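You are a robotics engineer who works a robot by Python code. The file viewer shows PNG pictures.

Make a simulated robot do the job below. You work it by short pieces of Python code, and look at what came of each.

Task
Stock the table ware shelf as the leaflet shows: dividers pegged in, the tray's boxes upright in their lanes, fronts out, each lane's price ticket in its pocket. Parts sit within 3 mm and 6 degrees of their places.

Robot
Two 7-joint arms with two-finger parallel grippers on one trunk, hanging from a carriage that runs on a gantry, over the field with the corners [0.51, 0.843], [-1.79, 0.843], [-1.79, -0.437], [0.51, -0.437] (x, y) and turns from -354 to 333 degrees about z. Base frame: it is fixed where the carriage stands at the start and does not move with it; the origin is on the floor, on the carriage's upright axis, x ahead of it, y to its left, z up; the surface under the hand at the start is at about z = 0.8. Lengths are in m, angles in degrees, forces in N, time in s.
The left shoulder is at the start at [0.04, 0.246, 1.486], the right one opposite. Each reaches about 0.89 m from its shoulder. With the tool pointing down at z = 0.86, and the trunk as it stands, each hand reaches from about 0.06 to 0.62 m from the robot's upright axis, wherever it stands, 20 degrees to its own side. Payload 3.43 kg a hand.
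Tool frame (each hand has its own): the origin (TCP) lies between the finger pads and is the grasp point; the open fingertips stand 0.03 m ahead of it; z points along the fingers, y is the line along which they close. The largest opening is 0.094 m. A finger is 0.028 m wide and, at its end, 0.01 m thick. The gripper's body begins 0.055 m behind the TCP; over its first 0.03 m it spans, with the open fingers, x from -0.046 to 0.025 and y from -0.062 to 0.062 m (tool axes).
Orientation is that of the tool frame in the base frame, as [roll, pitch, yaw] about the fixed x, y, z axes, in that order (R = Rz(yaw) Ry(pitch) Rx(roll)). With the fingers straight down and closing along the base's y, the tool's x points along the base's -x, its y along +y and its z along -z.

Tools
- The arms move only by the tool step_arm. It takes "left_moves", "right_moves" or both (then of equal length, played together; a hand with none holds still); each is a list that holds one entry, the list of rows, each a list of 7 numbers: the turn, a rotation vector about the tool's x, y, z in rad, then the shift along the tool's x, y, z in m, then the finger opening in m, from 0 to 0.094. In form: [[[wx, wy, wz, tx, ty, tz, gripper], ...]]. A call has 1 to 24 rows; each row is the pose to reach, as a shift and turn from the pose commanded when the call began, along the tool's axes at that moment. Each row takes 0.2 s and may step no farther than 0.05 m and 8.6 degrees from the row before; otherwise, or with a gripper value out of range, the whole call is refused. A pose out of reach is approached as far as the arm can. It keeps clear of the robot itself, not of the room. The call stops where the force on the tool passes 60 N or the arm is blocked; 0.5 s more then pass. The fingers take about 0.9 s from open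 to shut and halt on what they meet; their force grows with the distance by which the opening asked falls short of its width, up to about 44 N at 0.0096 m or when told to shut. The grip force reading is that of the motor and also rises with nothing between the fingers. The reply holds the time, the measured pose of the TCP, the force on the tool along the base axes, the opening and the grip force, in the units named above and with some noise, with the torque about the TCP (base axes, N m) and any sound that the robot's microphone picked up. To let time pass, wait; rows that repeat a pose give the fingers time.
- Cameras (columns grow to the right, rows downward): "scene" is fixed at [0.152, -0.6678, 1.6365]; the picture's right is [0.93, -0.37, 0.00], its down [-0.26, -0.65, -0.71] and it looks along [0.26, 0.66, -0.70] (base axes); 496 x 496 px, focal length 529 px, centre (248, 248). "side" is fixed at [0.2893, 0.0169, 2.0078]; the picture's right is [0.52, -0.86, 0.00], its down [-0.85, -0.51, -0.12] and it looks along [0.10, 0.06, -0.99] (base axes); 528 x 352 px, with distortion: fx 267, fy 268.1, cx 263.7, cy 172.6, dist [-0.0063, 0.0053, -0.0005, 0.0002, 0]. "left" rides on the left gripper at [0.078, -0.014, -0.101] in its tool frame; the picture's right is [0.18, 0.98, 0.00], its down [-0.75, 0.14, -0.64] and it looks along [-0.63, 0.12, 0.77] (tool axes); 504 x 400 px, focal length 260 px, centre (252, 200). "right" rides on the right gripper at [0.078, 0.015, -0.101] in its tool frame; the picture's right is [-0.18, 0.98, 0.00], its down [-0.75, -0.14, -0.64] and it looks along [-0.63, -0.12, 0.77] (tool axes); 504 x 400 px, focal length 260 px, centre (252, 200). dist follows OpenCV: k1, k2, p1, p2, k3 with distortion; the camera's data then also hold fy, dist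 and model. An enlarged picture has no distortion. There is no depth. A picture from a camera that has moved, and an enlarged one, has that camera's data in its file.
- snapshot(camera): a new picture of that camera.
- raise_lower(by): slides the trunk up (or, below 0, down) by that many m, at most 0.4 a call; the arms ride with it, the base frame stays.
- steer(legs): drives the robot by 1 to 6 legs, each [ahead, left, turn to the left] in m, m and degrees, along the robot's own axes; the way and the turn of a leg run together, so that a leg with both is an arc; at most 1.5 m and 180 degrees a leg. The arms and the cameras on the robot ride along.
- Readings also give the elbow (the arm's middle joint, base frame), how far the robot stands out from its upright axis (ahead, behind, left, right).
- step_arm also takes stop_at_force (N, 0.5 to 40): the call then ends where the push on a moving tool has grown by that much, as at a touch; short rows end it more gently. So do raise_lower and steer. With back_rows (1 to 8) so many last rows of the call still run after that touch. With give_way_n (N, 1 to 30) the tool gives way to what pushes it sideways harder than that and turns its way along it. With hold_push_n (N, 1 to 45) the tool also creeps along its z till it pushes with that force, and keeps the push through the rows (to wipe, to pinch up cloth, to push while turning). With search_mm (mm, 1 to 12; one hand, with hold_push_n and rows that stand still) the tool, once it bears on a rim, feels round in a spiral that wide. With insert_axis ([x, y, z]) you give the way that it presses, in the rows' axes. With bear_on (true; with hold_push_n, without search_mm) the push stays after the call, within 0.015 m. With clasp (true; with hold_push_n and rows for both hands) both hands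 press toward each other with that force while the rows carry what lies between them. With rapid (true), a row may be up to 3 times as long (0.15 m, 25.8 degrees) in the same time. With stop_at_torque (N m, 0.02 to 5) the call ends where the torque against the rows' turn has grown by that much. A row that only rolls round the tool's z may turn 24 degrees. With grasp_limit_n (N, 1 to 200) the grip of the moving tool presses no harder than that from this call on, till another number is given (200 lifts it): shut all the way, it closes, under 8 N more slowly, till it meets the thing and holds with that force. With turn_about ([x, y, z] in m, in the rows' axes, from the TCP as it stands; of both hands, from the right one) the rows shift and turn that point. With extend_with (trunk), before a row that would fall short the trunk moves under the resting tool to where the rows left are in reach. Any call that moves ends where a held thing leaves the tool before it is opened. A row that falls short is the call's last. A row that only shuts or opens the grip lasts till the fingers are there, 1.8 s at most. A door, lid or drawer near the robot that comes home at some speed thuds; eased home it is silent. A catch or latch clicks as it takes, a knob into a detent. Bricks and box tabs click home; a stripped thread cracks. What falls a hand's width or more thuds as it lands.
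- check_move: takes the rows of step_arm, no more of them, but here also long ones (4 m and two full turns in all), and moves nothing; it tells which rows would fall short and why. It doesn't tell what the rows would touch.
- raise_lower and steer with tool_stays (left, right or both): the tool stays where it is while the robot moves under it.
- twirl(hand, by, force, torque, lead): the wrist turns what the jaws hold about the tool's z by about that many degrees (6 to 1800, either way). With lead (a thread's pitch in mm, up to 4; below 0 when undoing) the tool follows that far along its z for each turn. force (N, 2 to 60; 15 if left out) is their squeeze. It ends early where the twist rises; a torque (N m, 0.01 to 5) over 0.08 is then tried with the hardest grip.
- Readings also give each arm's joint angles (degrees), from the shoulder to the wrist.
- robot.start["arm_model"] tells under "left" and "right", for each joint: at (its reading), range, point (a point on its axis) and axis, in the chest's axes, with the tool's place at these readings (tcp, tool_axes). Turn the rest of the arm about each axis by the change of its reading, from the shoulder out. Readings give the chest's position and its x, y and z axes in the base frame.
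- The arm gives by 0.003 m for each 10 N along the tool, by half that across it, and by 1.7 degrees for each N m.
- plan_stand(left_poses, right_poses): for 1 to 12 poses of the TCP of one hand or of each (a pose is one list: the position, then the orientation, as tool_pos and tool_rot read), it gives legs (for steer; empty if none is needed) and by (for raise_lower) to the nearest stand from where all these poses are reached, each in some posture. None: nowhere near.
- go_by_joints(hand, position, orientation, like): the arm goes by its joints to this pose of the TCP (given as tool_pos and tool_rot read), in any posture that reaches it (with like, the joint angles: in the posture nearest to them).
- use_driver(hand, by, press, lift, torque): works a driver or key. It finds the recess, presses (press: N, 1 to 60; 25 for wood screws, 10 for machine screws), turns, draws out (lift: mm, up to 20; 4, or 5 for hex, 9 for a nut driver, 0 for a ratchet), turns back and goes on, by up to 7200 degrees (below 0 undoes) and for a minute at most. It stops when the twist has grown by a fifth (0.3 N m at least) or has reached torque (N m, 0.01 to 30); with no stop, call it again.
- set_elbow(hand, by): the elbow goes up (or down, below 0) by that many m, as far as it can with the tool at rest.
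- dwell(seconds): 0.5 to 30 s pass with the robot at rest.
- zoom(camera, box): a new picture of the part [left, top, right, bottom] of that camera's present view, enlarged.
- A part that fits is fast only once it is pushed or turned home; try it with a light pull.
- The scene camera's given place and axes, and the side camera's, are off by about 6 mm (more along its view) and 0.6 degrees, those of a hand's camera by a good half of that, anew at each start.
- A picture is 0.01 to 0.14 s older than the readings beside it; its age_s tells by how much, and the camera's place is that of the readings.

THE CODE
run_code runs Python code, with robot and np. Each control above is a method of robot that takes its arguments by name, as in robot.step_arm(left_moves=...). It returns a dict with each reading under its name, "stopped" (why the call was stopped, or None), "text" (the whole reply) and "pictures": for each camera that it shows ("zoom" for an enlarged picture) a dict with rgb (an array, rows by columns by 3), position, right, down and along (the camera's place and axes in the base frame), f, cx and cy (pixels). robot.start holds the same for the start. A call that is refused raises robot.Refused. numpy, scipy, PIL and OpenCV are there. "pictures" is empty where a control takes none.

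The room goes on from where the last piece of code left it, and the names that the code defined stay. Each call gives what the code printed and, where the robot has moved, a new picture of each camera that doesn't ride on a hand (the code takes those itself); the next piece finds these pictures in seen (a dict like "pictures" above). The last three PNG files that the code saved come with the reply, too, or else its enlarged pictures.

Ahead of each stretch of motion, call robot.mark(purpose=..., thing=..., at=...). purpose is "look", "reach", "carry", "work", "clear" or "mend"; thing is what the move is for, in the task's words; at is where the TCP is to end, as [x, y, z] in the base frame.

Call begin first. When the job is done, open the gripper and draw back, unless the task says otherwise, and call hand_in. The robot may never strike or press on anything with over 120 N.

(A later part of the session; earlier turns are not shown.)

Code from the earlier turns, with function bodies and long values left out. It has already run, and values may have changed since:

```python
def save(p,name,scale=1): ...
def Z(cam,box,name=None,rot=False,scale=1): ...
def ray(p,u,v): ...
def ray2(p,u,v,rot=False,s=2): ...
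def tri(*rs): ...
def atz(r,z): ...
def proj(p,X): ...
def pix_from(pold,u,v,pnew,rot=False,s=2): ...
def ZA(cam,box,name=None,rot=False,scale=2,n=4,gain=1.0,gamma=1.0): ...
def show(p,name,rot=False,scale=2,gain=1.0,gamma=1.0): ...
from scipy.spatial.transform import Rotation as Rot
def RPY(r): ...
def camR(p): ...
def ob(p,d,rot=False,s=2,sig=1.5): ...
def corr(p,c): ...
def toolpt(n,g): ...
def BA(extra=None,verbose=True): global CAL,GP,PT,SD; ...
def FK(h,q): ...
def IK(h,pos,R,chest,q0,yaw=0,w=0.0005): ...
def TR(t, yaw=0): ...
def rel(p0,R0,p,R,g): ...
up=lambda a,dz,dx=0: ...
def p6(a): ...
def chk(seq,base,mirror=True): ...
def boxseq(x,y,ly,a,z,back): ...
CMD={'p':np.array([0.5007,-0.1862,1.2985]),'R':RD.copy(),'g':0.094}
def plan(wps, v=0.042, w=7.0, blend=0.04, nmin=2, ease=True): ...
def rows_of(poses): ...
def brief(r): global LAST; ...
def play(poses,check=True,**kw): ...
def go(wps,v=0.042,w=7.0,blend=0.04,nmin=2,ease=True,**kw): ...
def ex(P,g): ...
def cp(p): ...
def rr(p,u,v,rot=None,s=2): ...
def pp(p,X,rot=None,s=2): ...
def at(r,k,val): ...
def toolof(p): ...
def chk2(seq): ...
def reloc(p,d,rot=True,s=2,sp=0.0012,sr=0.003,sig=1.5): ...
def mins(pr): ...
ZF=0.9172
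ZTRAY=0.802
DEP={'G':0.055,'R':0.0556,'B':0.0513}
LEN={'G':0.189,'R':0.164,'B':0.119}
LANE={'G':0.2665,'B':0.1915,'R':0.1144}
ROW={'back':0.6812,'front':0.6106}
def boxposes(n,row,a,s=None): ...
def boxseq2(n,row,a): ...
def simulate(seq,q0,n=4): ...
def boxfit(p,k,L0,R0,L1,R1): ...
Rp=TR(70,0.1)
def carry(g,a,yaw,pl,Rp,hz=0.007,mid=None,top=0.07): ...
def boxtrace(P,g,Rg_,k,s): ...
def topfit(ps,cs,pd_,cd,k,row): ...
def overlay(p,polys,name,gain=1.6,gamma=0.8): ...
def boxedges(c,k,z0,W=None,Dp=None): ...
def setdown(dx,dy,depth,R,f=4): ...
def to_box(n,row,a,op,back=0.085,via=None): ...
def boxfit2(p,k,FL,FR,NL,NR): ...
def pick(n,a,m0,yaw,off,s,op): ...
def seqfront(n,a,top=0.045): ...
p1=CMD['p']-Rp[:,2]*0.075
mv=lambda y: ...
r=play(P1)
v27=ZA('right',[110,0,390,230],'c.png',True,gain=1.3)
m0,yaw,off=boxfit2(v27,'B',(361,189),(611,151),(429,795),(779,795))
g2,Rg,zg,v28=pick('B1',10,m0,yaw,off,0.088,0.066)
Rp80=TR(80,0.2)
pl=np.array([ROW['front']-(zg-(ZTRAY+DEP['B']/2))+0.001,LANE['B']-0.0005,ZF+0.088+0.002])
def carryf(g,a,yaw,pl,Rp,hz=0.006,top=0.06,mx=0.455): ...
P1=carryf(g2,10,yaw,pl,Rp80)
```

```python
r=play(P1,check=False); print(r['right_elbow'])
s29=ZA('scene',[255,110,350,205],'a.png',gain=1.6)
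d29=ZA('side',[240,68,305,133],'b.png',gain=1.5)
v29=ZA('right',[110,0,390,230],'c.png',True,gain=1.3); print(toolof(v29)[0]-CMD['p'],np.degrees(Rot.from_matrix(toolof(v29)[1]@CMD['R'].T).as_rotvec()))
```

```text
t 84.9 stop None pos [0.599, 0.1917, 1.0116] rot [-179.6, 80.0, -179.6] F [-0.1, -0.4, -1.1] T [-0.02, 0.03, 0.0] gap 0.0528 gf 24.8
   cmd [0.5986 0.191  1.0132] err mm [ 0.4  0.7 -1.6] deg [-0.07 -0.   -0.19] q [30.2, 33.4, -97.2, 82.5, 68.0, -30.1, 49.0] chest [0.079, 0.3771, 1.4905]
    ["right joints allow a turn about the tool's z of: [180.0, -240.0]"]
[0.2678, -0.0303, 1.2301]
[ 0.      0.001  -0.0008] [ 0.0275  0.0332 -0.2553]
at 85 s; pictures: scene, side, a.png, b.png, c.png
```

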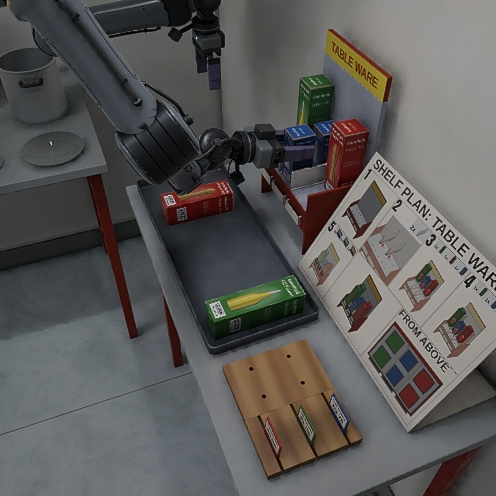

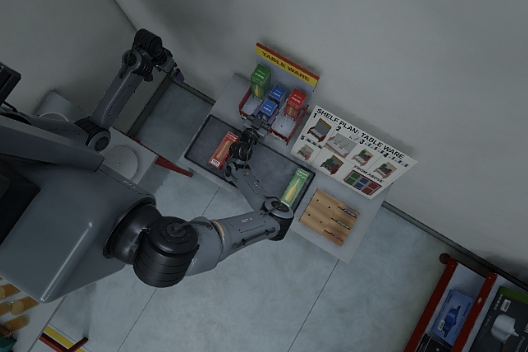

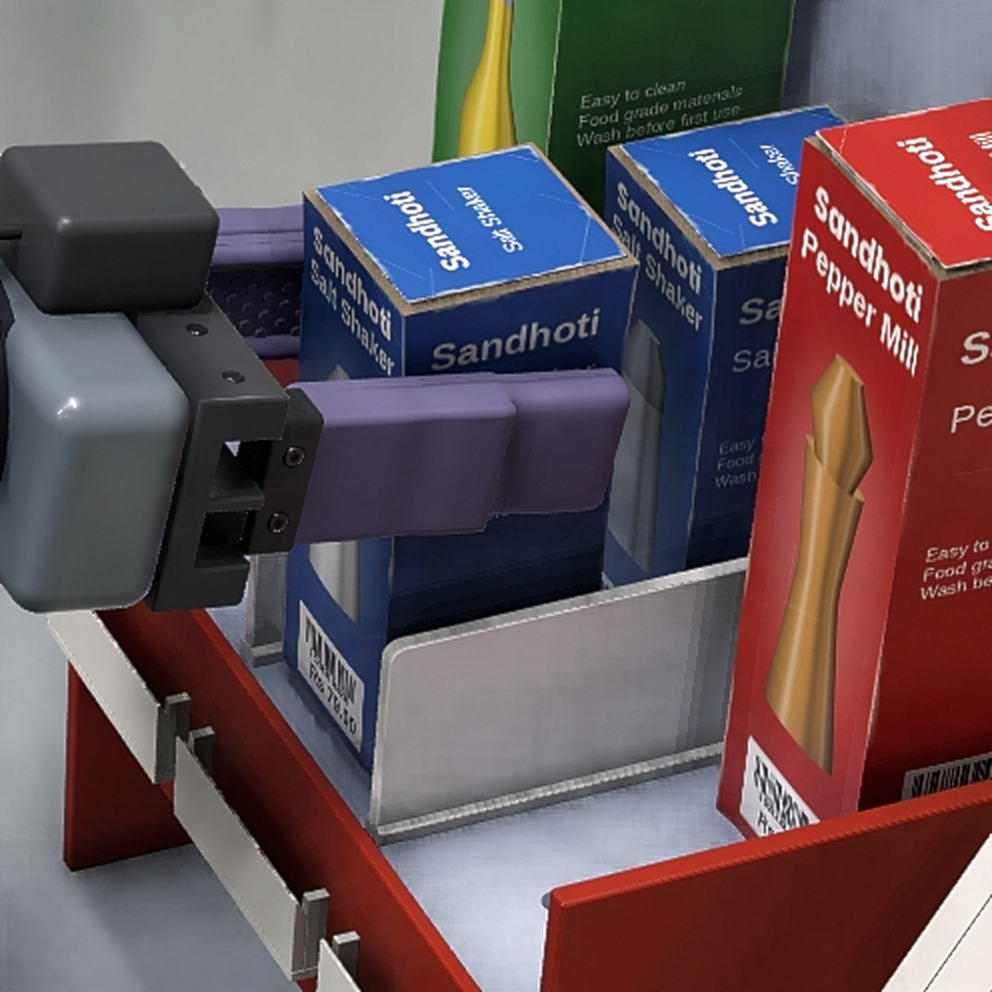

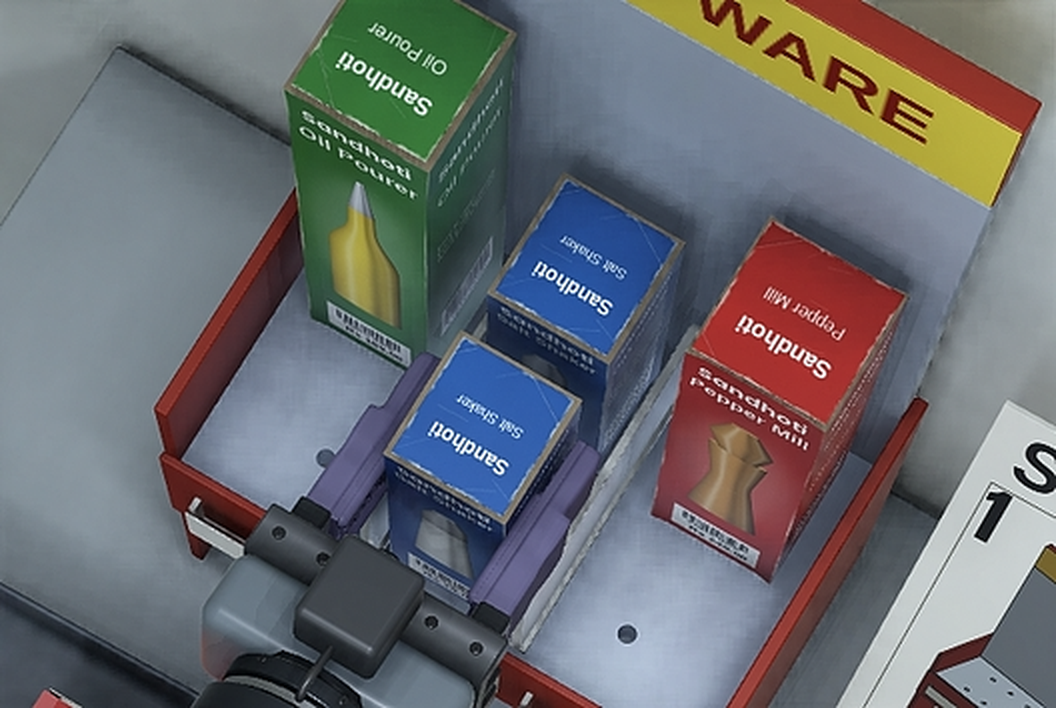

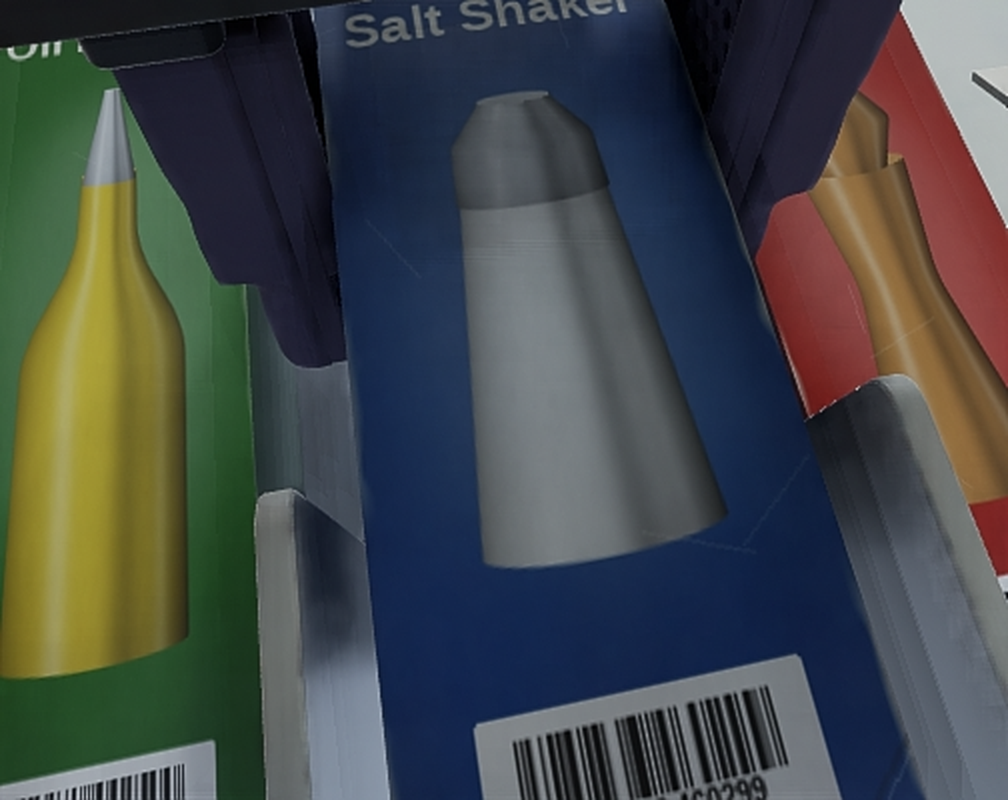

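```python
err=topfit(s29,[(303,194),(406,314),(638,264),(533,143)],d29,[(384,451),(505,523),(583,401),(462,330)],'B','front')
yl=LANE['B']+err[1]
a1,a2=at(rr(s29,283,657),1,yl+0.0247),at(rr(s29,303,194),1,yl+0.0247); c1,c2=at(rr(s29,602,585),1,yl-0.0247),at(rr(s29,638,264),1,yl-0.0247); print(a1,a2,c1,c2)
lean=((a1-a2)[0]+(c1-c2)[0])/2
assert np.abs(err[:2]).max()<0.003
r=setdown(-(err[0]+lean)*0.8,-err[1]*0.8,0.014,Rp80)
assert r['stopped']
robot.mark(purpose='clear',thing='blue salt shaker box',at=list(map(float,CMD['p']-Rp80[:,2]*0.08)))
r=play([(CMD['p'].copy(),Rp80,0.066)],check=False)
s30=ZA('scene',[255,110,350,205],'a.png',gain=1.6)
d30=ZA('side',[240,68,305,133],'b.png',gain=1.5)
```

```text
centre [0.6109 0.1918 1.0393] err mm [0.3 0.3 4.6] yaw -0.6 size 0.0511 0.0491 miss [0.3, 0.1, 0.0, 0.1]
[0.5869 0.2165 0.9222] [0.585  0.2165 1.0387] [0.6362 0.1671 0.9616] [0.6364 0.1671 1.0396]
t 86.3 stop stopped in row 4 (right hand): the force on the tool changed by as much as was asked; the commanded pose now lies on the row's line, as far along as the tool got pos [0.5979, 0.1911, 1.0083] rot [-179.1, 79.7, -179.1] F [-0.8, 0.5, 0.1] T [-0.02, 0.07, -0.03] gap 0.0528 gf 24.6
   cmd [0.5979 0.1911 1.0083] err mm [0. 0. 0.] deg [-0.16  0.3  -0.19] q [29.8, 33.1, -97.0, 81.7, 67.8, -29.8, 49.4] chest [0.079, 0.3771, 1.4905]
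    ["right joints allow a turn about the tool's z of: [180.0, -240.0]", "stopped in row 4 (right hand): the force on the tool changed by as much as was asked; the commanded pose now lies on the row's line, as far along as the tool got"]
t 87.0 stop None pos [0.5979, 0.191, 1.0083] rot [-179.1, 79.7, -179.1] F [-0.4, -0.4, -1.2] T [0.01, 0.0, 0.04] gap 0.0659 gf 0.1
   cmd [0.5977 0.1908 1.0099] err mm [ 0.2  0.2 -1.6] deg [-0.16  0.3  -0.19] q [29.8, 33.2, -97.0, 81.7, 67.8, -29.8, 49.4] chest [0.079, 0.3771, 1.4905]
    ['right_mean force: [0.2, -0.3, 0.18]', "right joints allow a turn about the tool's z of: [180.0, -240.0]"]
at 87 s; pictures: scene, side, a.png, b.png
```

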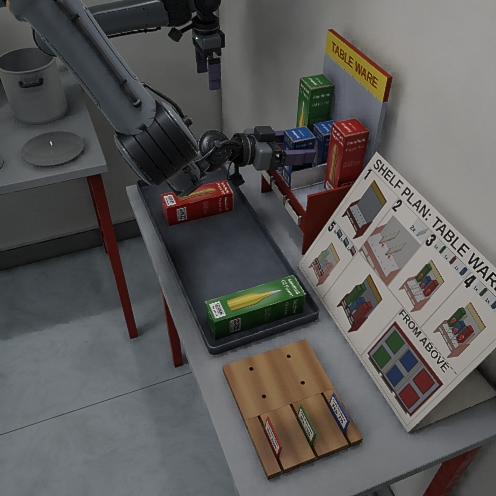

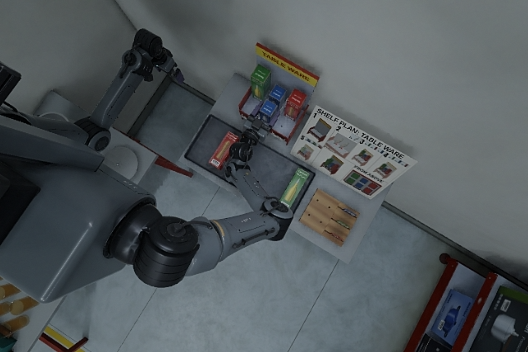

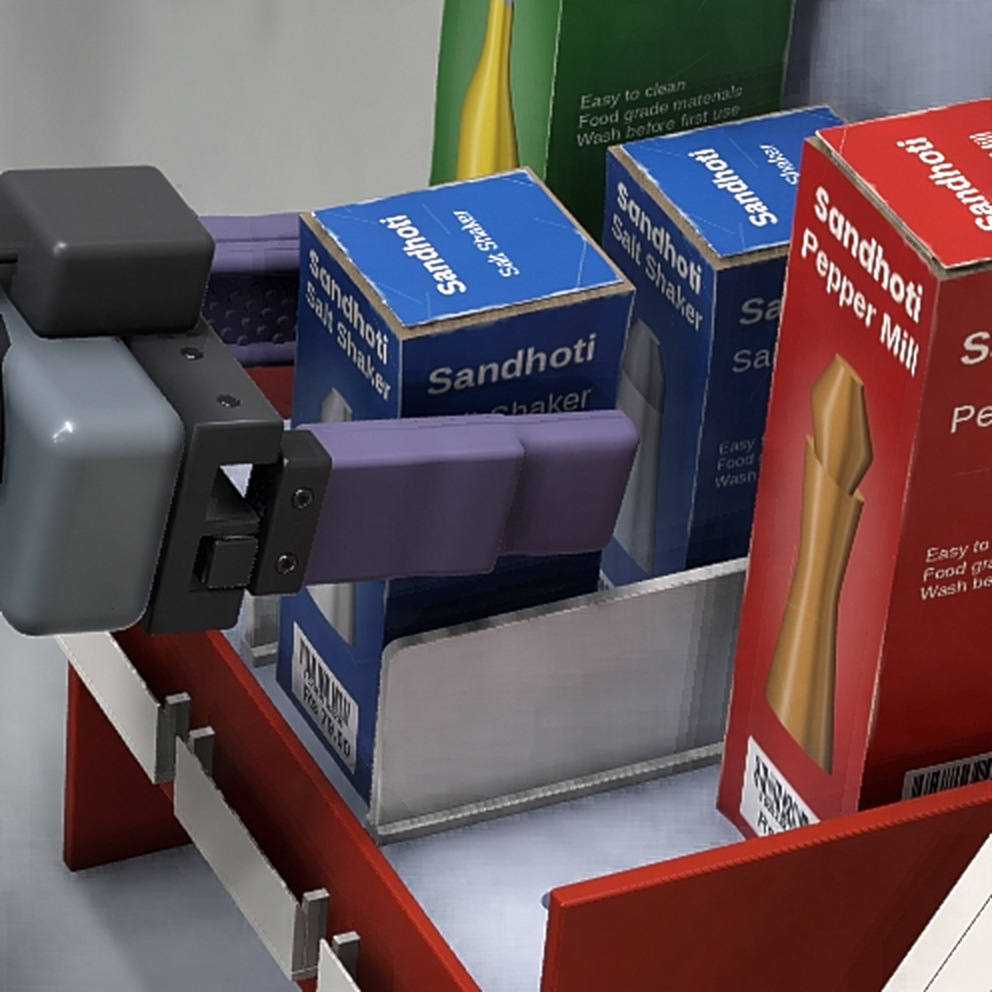

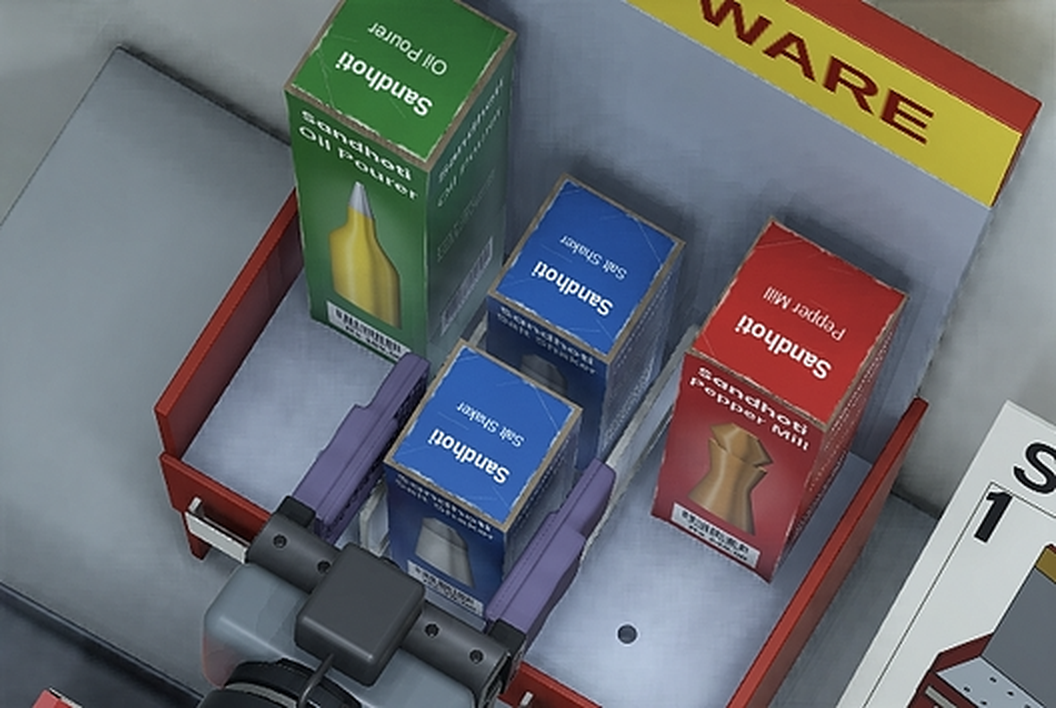

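```python
err=topfit(s30,[(299,216),(401,338),(634,290),(528,167)],d30,[(384,458),(505,531),(583,409),(462,337)],'B','front')
p1=CMD['p']-CMD['R'][:,2]*0.07
print(chk2([(p1,CMD['R']),((0.475,0.245,1.0),32)]+seqfront('R1',12)+mv(0.03)+seqfront('G2',15)))
P1,g,Rg,pl=to_box('R1','front',12,0.074,back=0.07,via=np.array([0.475,0.245,1.0]))
r=play(P1); print(r['right_elbow'])
v31=ZA('right',[110,0,390,230],'c.png',True,gain=1.3)
```

```text
centre [0.6102 0.1913 1.0342] err mm [-0.4 -0.2 -0.5] yaw -0.6 size 0.0514 0.0495 miss [0.3, 0.1, 0.0, 0.1]
every row is in reach
[0.578 0.191 1.013] 80 | [0.522 0.2   1.018] 72 | [0.505 0.215 1.012] 58 | [0.49  0.23  1.005] 44 | [0.479 0.247 0.994] 30 | [0.473 0.265 0.977] 15 | [0.47  0.283 0.955] 1 | [0.465 0.292 0.912] -10 | 16
t 90.8 stop None pos [0.4638, 0.2922, 0.8995] rot [-179.8, -11.9, 179.3] F [-0.7, -0.2, -0.4] T [-0.01, 0.0, -0.01] gap 0.0741 gf 0.0
   cmd [0.4638 0.2923 0.9007] err mm [-0.  -0.1 -1.2] deg [-0.2 -0.1  0. ] q [4.1, -6.0, -13.3, 77.5, -23.6, -95.0, 38.8] chest [0.079, 0.3771, 1.4906]
    ["right joints allow a turn about the tool's z of: [200.0, -260.0]"]
[0.1731, 0.1715, 1.1542]
at 91 s; pictures: scene, side, c.png
```

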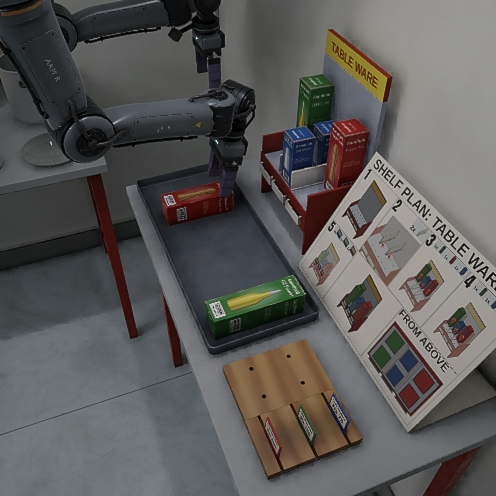

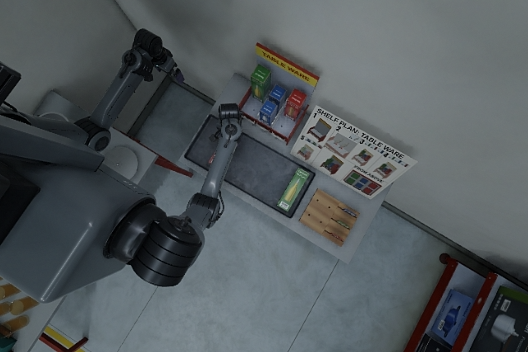

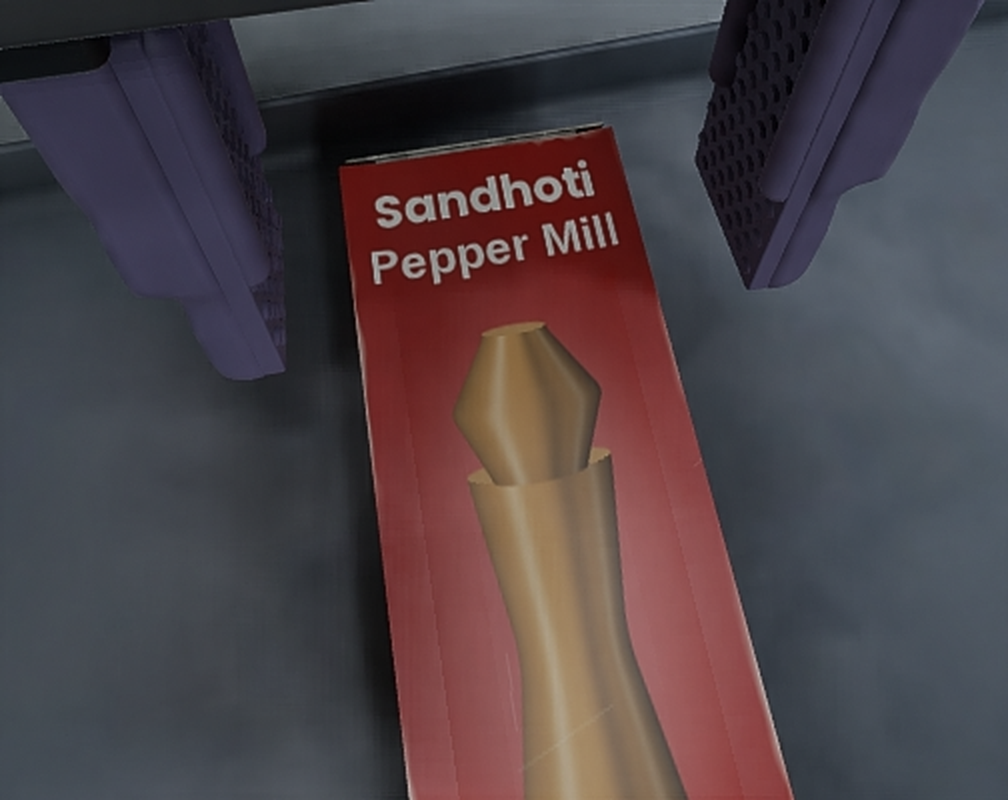

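```python
LEN['R']=0.161
m0,yaw,off=boxfit2(v31,'R',(340,168),(612,126),(408,795),(793,795))
g2,Rg,zg,v32=pick('R1',12,m0,yaw,off,0.130,0.072)
Rp78=TR(78,0.2)
pl=np.array([ROW['front']-(zg-(ZTRAY+DEP['R']/2))+0.0018,LANE['R'],ZF+0.130+0.002]); print(pl)
robot.mark(purpose='carry',thing='red pepper mill box',at=list(map(float,pl)))
def carryf(g,a,yaw,pl,Rp,hz=0.006,top=0.06,mx=0.455):
    mid=np.array([mx,(g[1]+pl[1])/2,pl[2]+0.005])
    return plan([(g+[-0.002,0,0.08],TR(-a+5,yaw),0.0),(mid,TR(38-a/2,yaw/2),0.0),(np.array([pl[0]-0.08,pl[1],pl[2]+top]),Rp,0.0),(pl+[0.001,0,top-0.01],Rp,0.0),(pl+[0,0,hz],Rp,0.0)],blend=[0.035,0.05,0.025,0.022],v=0.038,w=7.2)
P1=carryf(g2,12,yaw,pl,Rp78,top=0.055); boxtrace(P1,g2,Rg,'R',0.130)
print(robot.check_move(right_moves=[rows_of(P1)])['text']); show(v32,'c.png',True,2,1.3)
```

```text
yaw -0.81 -0.58 far mid [0.4816 0.2932 0.8578] width 0.0534 cam-tool minus cmd [-0.4  1.  -0.3]
grasp [0.451  0.2925 0.8422]
t 92.2 stop None pos [0.4514, 0.2933, 0.84] rot [179.9, -12.1, 179.4] F [0.6, -0.8, 0.6] T [0.0, -0.01, -0.02] gap 0.072 gf 0.0
   cmd [0.451  0.2925 0.8422] err mm [ 0.4  0.8 -2.2] deg [0.1  0.1  0.07] q [5.9, -3.7, -17.1, 66.5, -21.1, -84.3, 39.1] chest [0.079, 0.3771, 1.4906]
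    ["right joints allow a turn about the tool's z of: [110.0, -340.0]"]
t 93.5 stop None pos [0.4514, 0.2932, 0.8399] rot [-180.0, -12.2, 179.3] F [0.5, 1.0, 2.7] T [0.08, -0.33, 0.02] gap 0.0593 gf 25.4
   cmd [0.451  0.2925 0.8422] err mm [ 0.4  0.7 -2.3] deg [ 0.   0.2 -0. ] q [6.0, -3.7, -17.1, 66.5, -21.1, -84.3, 39.1] chest [0.079, 0.3771, 1.4906]
    ['right_mean force: [-0.27, 0.06, 0.03]', "right joints allow a turn about the tool's z of: [110.0, -340.0]"]
grasp tool [0.4517 0.2932 0.8397] [-0.001   0.0045 -0.016 ]
[0.602  0.1144 1.0492]
[0.451 0.293 0.861] tilt -11 zmin 0.818 xmax 0.483
[0.45  0.292 0.898] tilt -8 zmin 0.85 xmax 0.484
[0.45  0.282 0.934] tilt -3 zmin 0.874 xmax 0.487
[0.451 0.267 0.961] tilt 4 zmin 0.885 xmax 0.492
[0.452 0.25  0.985] tilt 11 zmin 0.896 xmax 0.497
[0.453 0.234 1.009] tilt 19 zmin 0.908 xmax 0.5
[0.455 0.218 1.031] tilt 26 zmin 0.919 xmax 0.505
[0.461 0.203 1.047] tilt 33 zmin 0.927 xmax 0.511
[0.468 0.189 1.06 ] tilt 40 zmin 0.933 xmax 0.519
[0.477 0.174 1.07 ] tilt 47 zmin 0.938 xmax 0.528
[0.487 0.161 1.078] tilt 54 zmin 0.943 xmax 0.537
[0.498 0.147 1.086] tilt 61 zmin 0.95 xmax 0.545
[0.508 0.133 1.094] tilt 68 zmin 0.959 xmax 0.553
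[0.524 0.119 1.101] tilt 75 zmin 0.969 xmax 0.566
[0.56  0.114 1.099] tilt 78 zmin 0.969 xmax 0.601
[0.596 0.114 1.091] tilt 78 zmin 0.961 xmax 0.637
[0.602 0.114 1.066] tilt 78 zmin 0.936 xmax 0.642
[0.602 0.114 1.055] tilt 78 zmin 0.925 xmax 0.642
every row is in reach
at 94 s; pictures: scene, side, c.png
```

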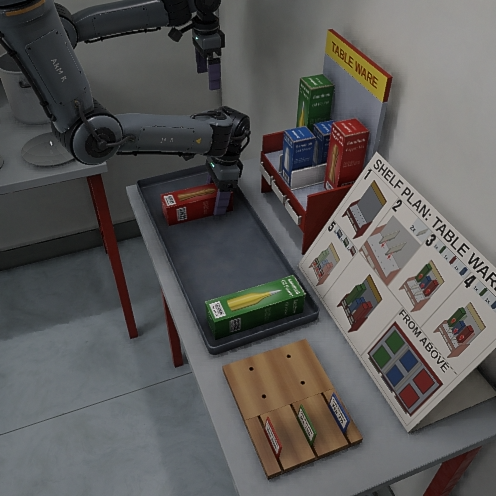

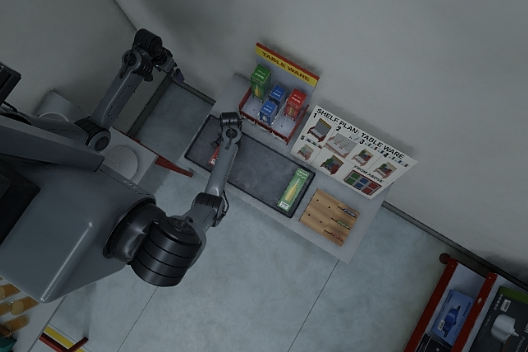

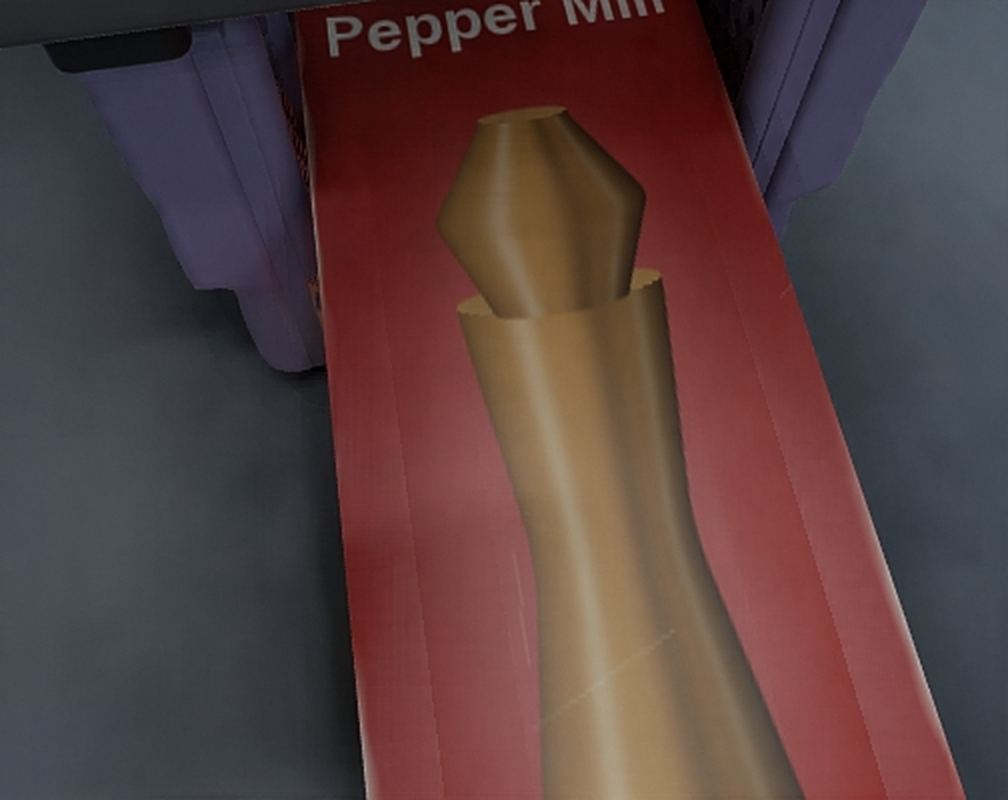

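```python
r=play(P1,check=False); print(r['right_elbow'])
s33=ZA('scene',[272,110,372,220],'a.png',gain=1.6)
d33=ZA('side',[245,72,310,137],'b.png',gain=1.5)
v33=ZA('right',[110,0,390,230],'c.png',True,gain=1.3); print(toolof(v33)[0]-CMD['p'],np.degrees(Rot.from_matrix(toolof(v33)[1]@CMD['R'].T).as_rotvec()))
```

```text
t 97.6 stop None pos [0.6029, 0.1153, 1.0514] rot [179.7, 77.7, 179.9] F [0.3, 1.0, -1.4] T [0.01, 0.01, 0.01] gap 0.0592 gf 25.4
   cmd [0.602  0.1144 1.0552] err mm [ 0.9  0.9 -3.8] deg [ 0.06  0.3  -0.01] q [26.9, 48.3, -87.0, 95.7, 58.0, -27.9, 50.1] chest [0.0789, 0.3771, 1.49]
    ["right joints allow a turn about the tool's z of: [180.0, -240.0]"]
[0.2353, -0.0997, 1.2669]
[-0.0008 -0.0001 -0.0027] [ 0.1358  0.2199 -0.0751]
at 98 s; pictures: scene, side, a.png, b.png, c.png
```

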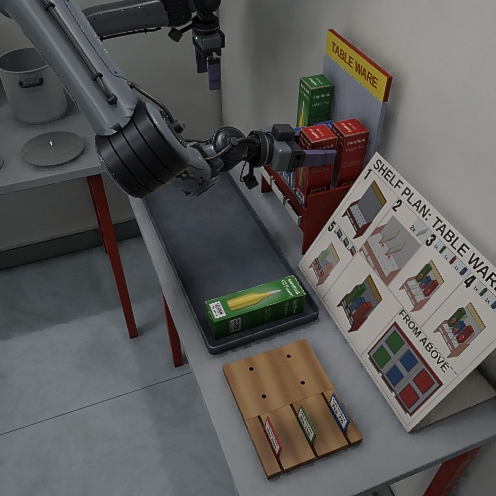

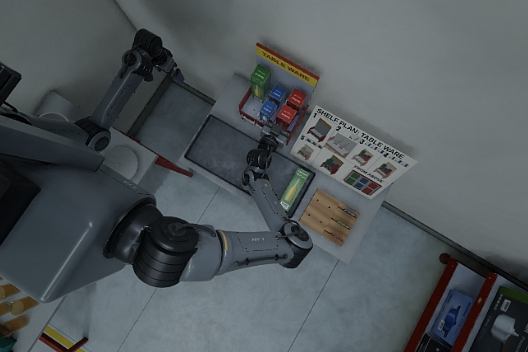

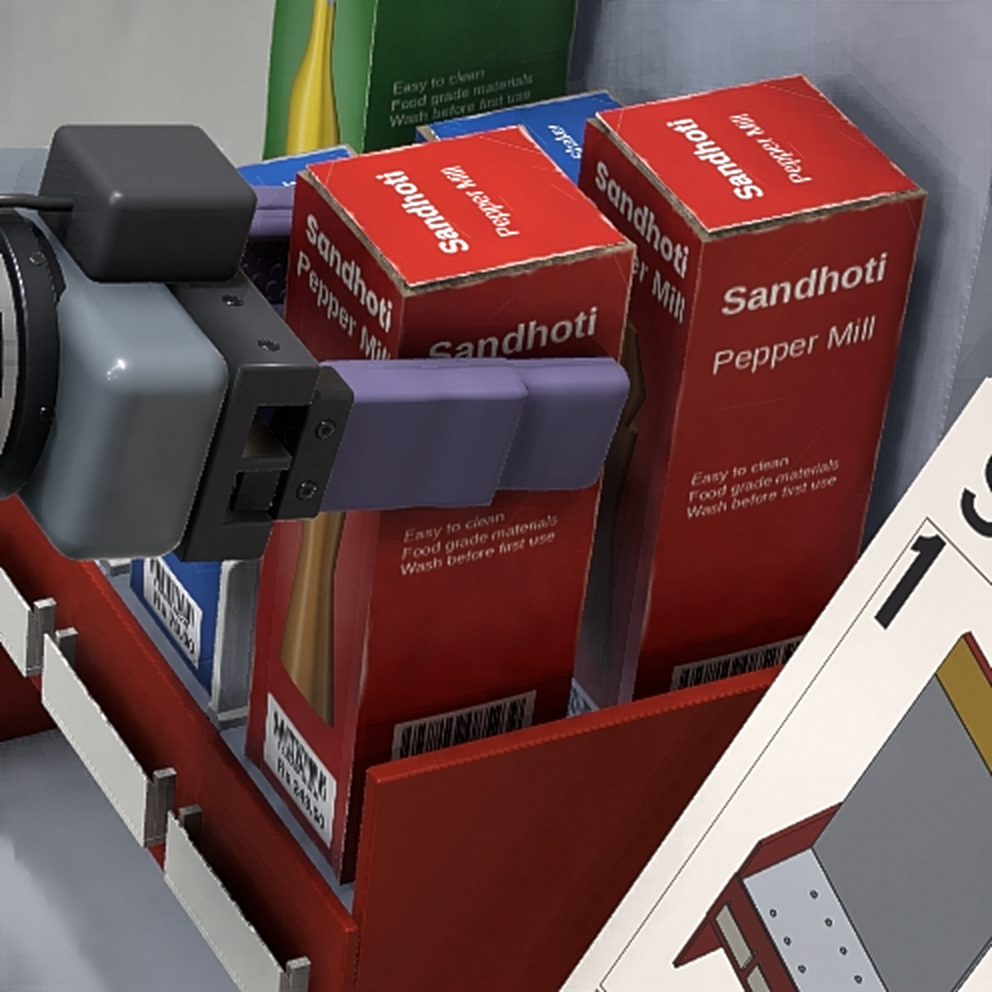

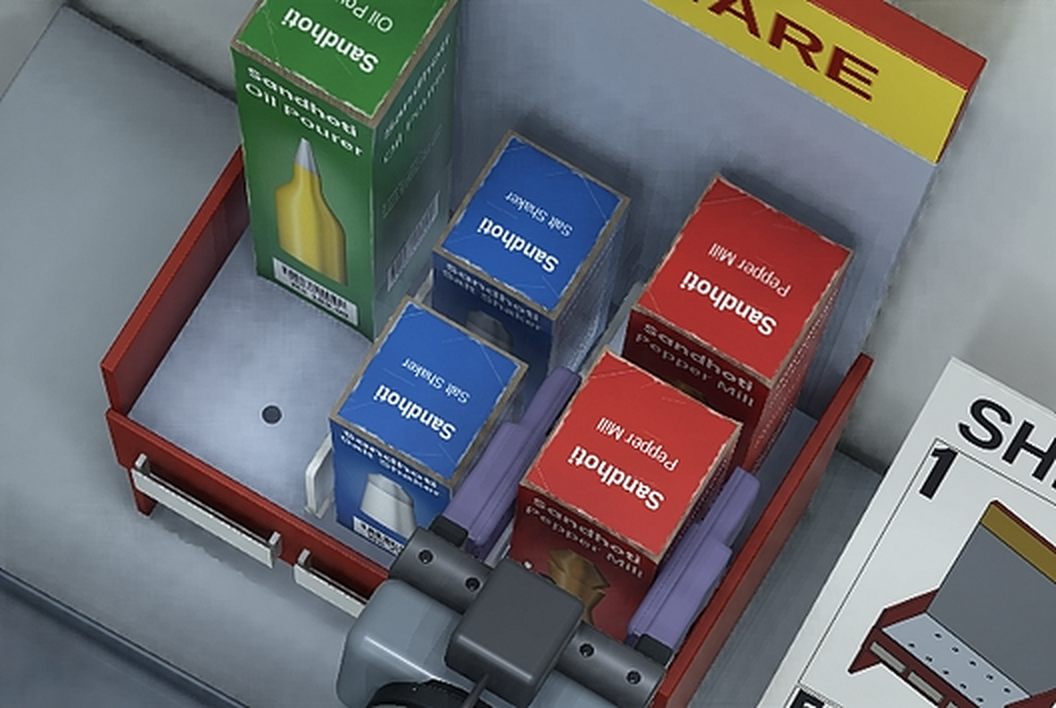

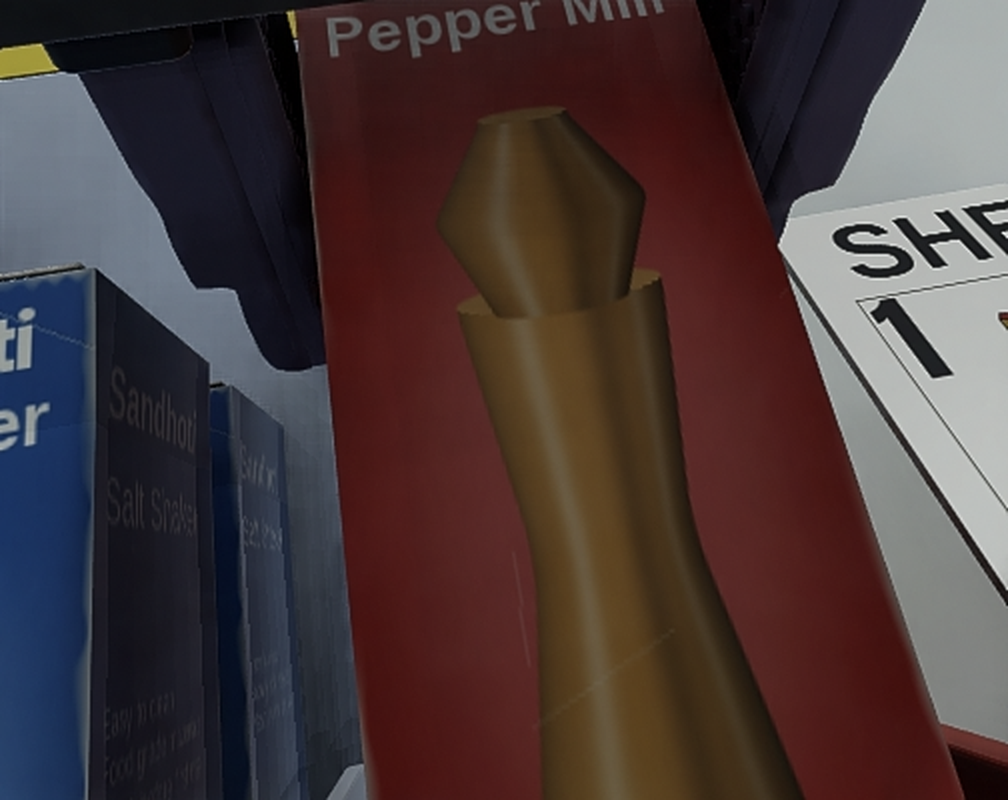

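```python
print('back red:'); topfit(s33,[(585,121),(702,243),(928,194),(803,74)],d33,[(631,309),(769,389),(853,251),(718,174)],'R','back')
err=topfit(s33,[(296,173),(402,298),(637,247),(521,125)],d33,[(520,486),(659,565),(743,426),(606,348)],'R','front')
yl=LANE['R']+err[1]
a1,a2=at(rr(s33,245,752),1,yl+0.026),at(rr(s33,296,173),1,yl+0.026); b1=at(rr(s33,340,883),1,yl-0.026); c1,c2=at(rr(s33,568,712),1,yl-0.026),at(rr(s33,637,247),1,yl-0.026); print(a1,a2,b1,c1,c2)
lean=((a1-a2)[0]+(c1-c2)[0])/2
assert np.abs(err[:2]).max()<0.003
r=setdown(-(err[0]+lean)*0.8,-err[1]*0.8+0.0004,0.012,Rp78)
assert r['stopped']
s34=ZA('scene',[272,110,372,220],'a.png',gain=1.6)
d34=ZA('side',[245,72,310,137],'b.png',gain=1.5)
```

```text
back red:
centre [0.682  0.1133 1.0792] err mm [ 0.8 -1.1  1. ] yaw 0.1 size 0.0555 0.0527 miss [0.1, 0.3, 0.5, 0.0]
centre [0.6102 0.1139 1.0813] err mm [-0.4 -0.5  3.1] yaw 0.3 size 0.0555 0.0525 miss [0.3, 0.1, 0.5, 0.3]
[0.5819 0.1399 0.9207] [0.5824 0.1399 1.0817] [0.5824 0.0879 0.9198] [0.6383 0.0879 0.955 ] [0.639  0.0879 1.0809]
t 98.8 stop stopped in row 4 (right hand): the force on the tool changed by as much as was asked; the commanded pose now lies on the row's line, as far along as the tool got pos [0.6038, 0.1157, 1.0498] rot [-179.9, 77.8, -179.8] F [-0.7, 0.0, -0.4] T [-0.02, -0.02, -0.01] gap 0.0592 gf 25.2
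   cmd [0.6038 0.1157 1.0498] err mm [0. 0. 0.] deg [-0.02  0.2  -0.1 ] q [26.8, 47.9, -86.8, 95.2, 57.9, -27.8, 50.0] chest [0.079, 0.3771, 1.49]
    ["right joints allow a turn about the tool's z of: [180.0, -240.0]", "stopped in row 4 (right hand): the force on the tool changed by as much as was asked; the commanded pose now lies on the row's line, as far along as the tool got"]
at 99 s; pictures: scene, side, a.png, b.png
```

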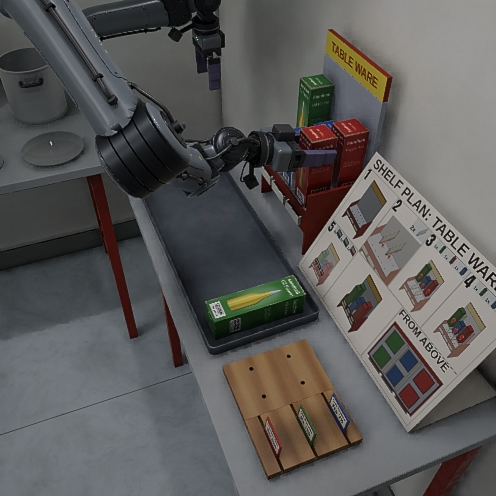

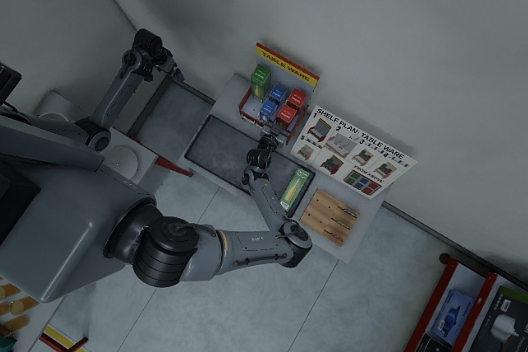

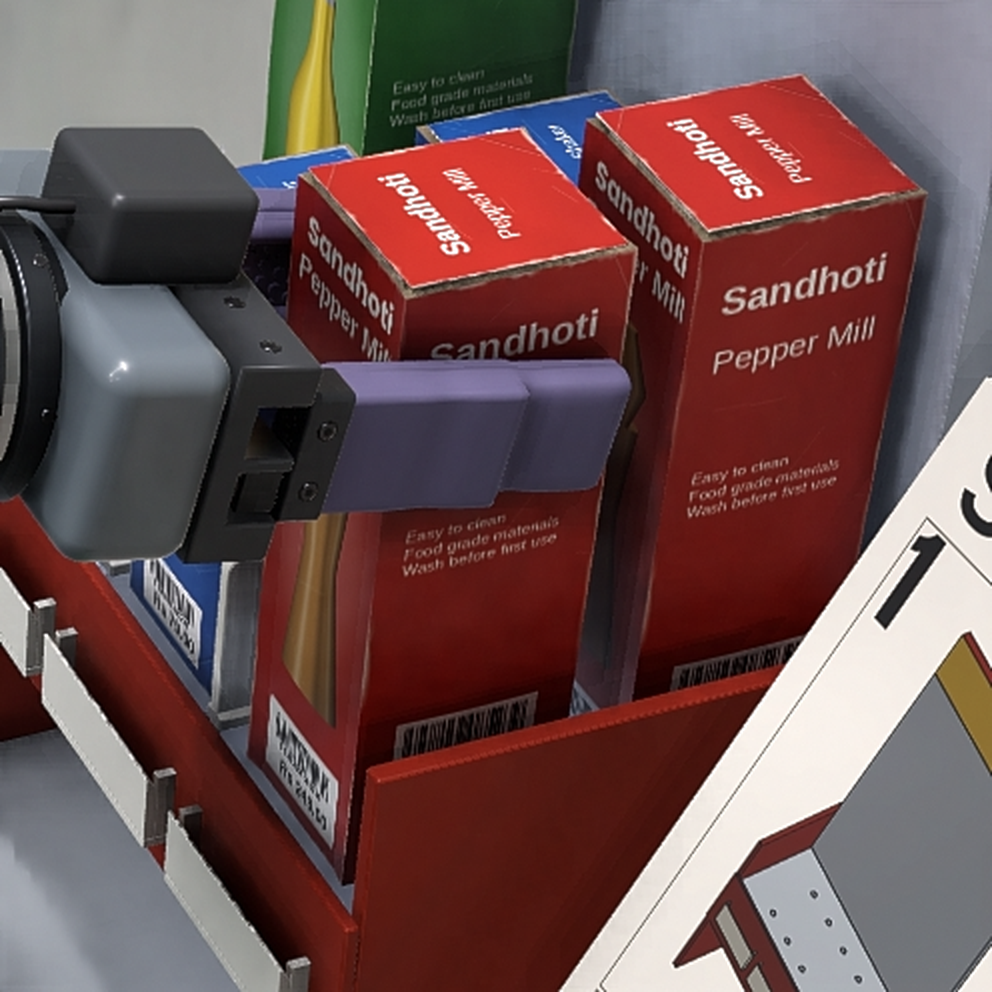

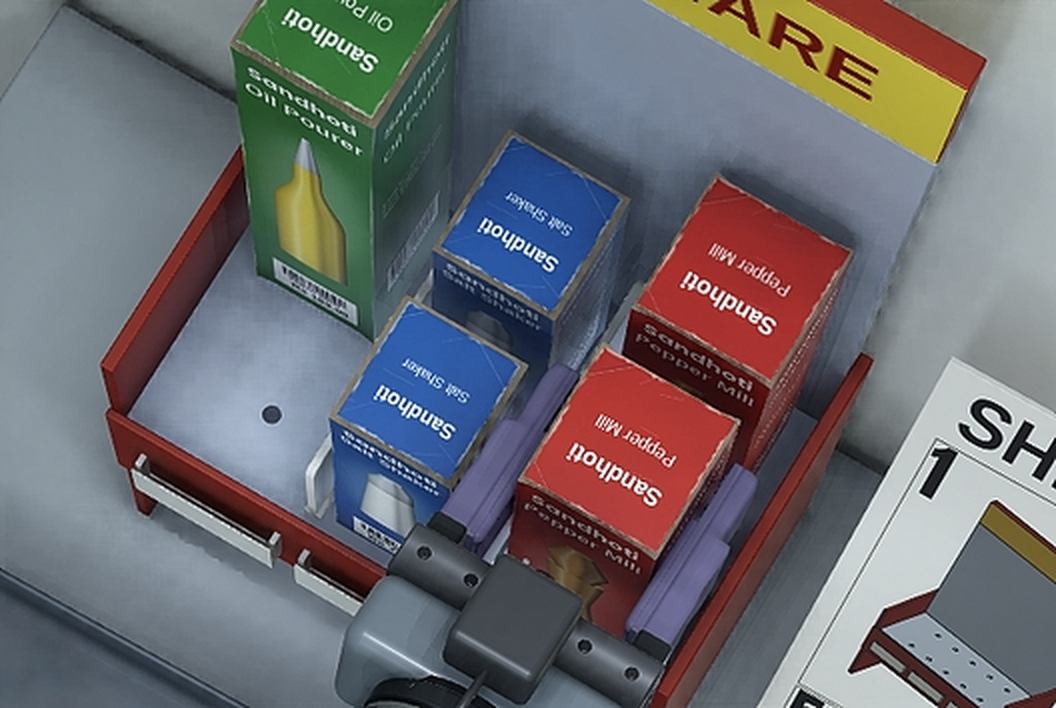

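```python
err=topfit(s34,[(298,176),(404,300),(639,249),(523,127)],d34,[(518,482),(657,562),(741,422),(604,344)],'R','front')
assert np.abs(err[:2]).max()<0.0018
robot.mark(purpose='clear',thing='red pepper mill box',at=list(map(float,CMD['p']-Rp78[:,2]*0.075)))
r=play([(CMD['p'].copy(),Rp78,0.068)],check=False)
P1,g,Rg,pl=to_box('G2','front',15,0.074,back=0.08,via=np.array([0.475,0.02,1.02]))
r=play(P1); print(r['right_elbow'])
v35=ZA('right',[110,0,390,230],'c.png',True,gain=1.3)
s35=ZA('scene',[255,110,380,235],'a.png',gain=1.6)
```

```text
centre [0.6115 0.1153 1.0797] err mm [0.9 0.9 1.5] yaw 0.2 size 0.0557 0.0527 miss [0.2, 0.0, 0.5, 0.3]
t 99.7 stop None pos [0.6026, 0.1156, 1.0513] rot [-179.9, 77.8, -179.8] F [-0.2, 0.1, -0.2] T [0.0, 0.03, -0.01] gap 0.0686 gf 0.1
   cmd [0.6028 0.1152 1.0536] err mm [-0.2  0.4 -2.3] deg [-0.02  0.2  -0.1 ] q [26.8, 48.0, -86.8, 95.3, 57.9, -27.7, 50.1] chest [0.079, 0.3771, 1.49]
    ['right_mean force: [-0.01, 0.42, -0.27]', "right joints allow a turn about the tool's z of: [180.0, -240.0]"]
[0.584 0.115 1.058] 78 | [0.521 0.104 1.064] 73 | [0.505 0.077 1.05 ] 59 | [0.491 0.05  1.036] 45 | [0.482 0.024 1.018] 32 | [ 0.478 -0.004  0.996] 18 | [ 0.479 -0.031  0.97 ] 5 | [ 0.48  -0.055  0.936] -9 | [ 0.476 -0.057  0.9  ] -15 | 17
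t 103.5 stop None pos [0.4752, -0.0566, 0.8977] rot [-179.9, -15.3, -179.8] F [-0.1, -0.2, 1.0] T [-0.03, -0.03, -0.07] gap 0.0745 gf 0.0
   cmd [ 0.4761 -0.0565  0.9   ] err mm [-0.9 -0.1 -2.3] deg [-0.1   0.3  -0.24] q [47.6, 45.2, -80.7, 55.6, -70.7, -9.6, 97.1] chest [0.0784, 0.3768, 1.4905]
    ["right joints allow a turn about the tool's z of: [80.0, -300.0]"]
[0.3141, -0.0879, 1.3182]
at 104 s; pictures: scene, side, c.png, a.png
```

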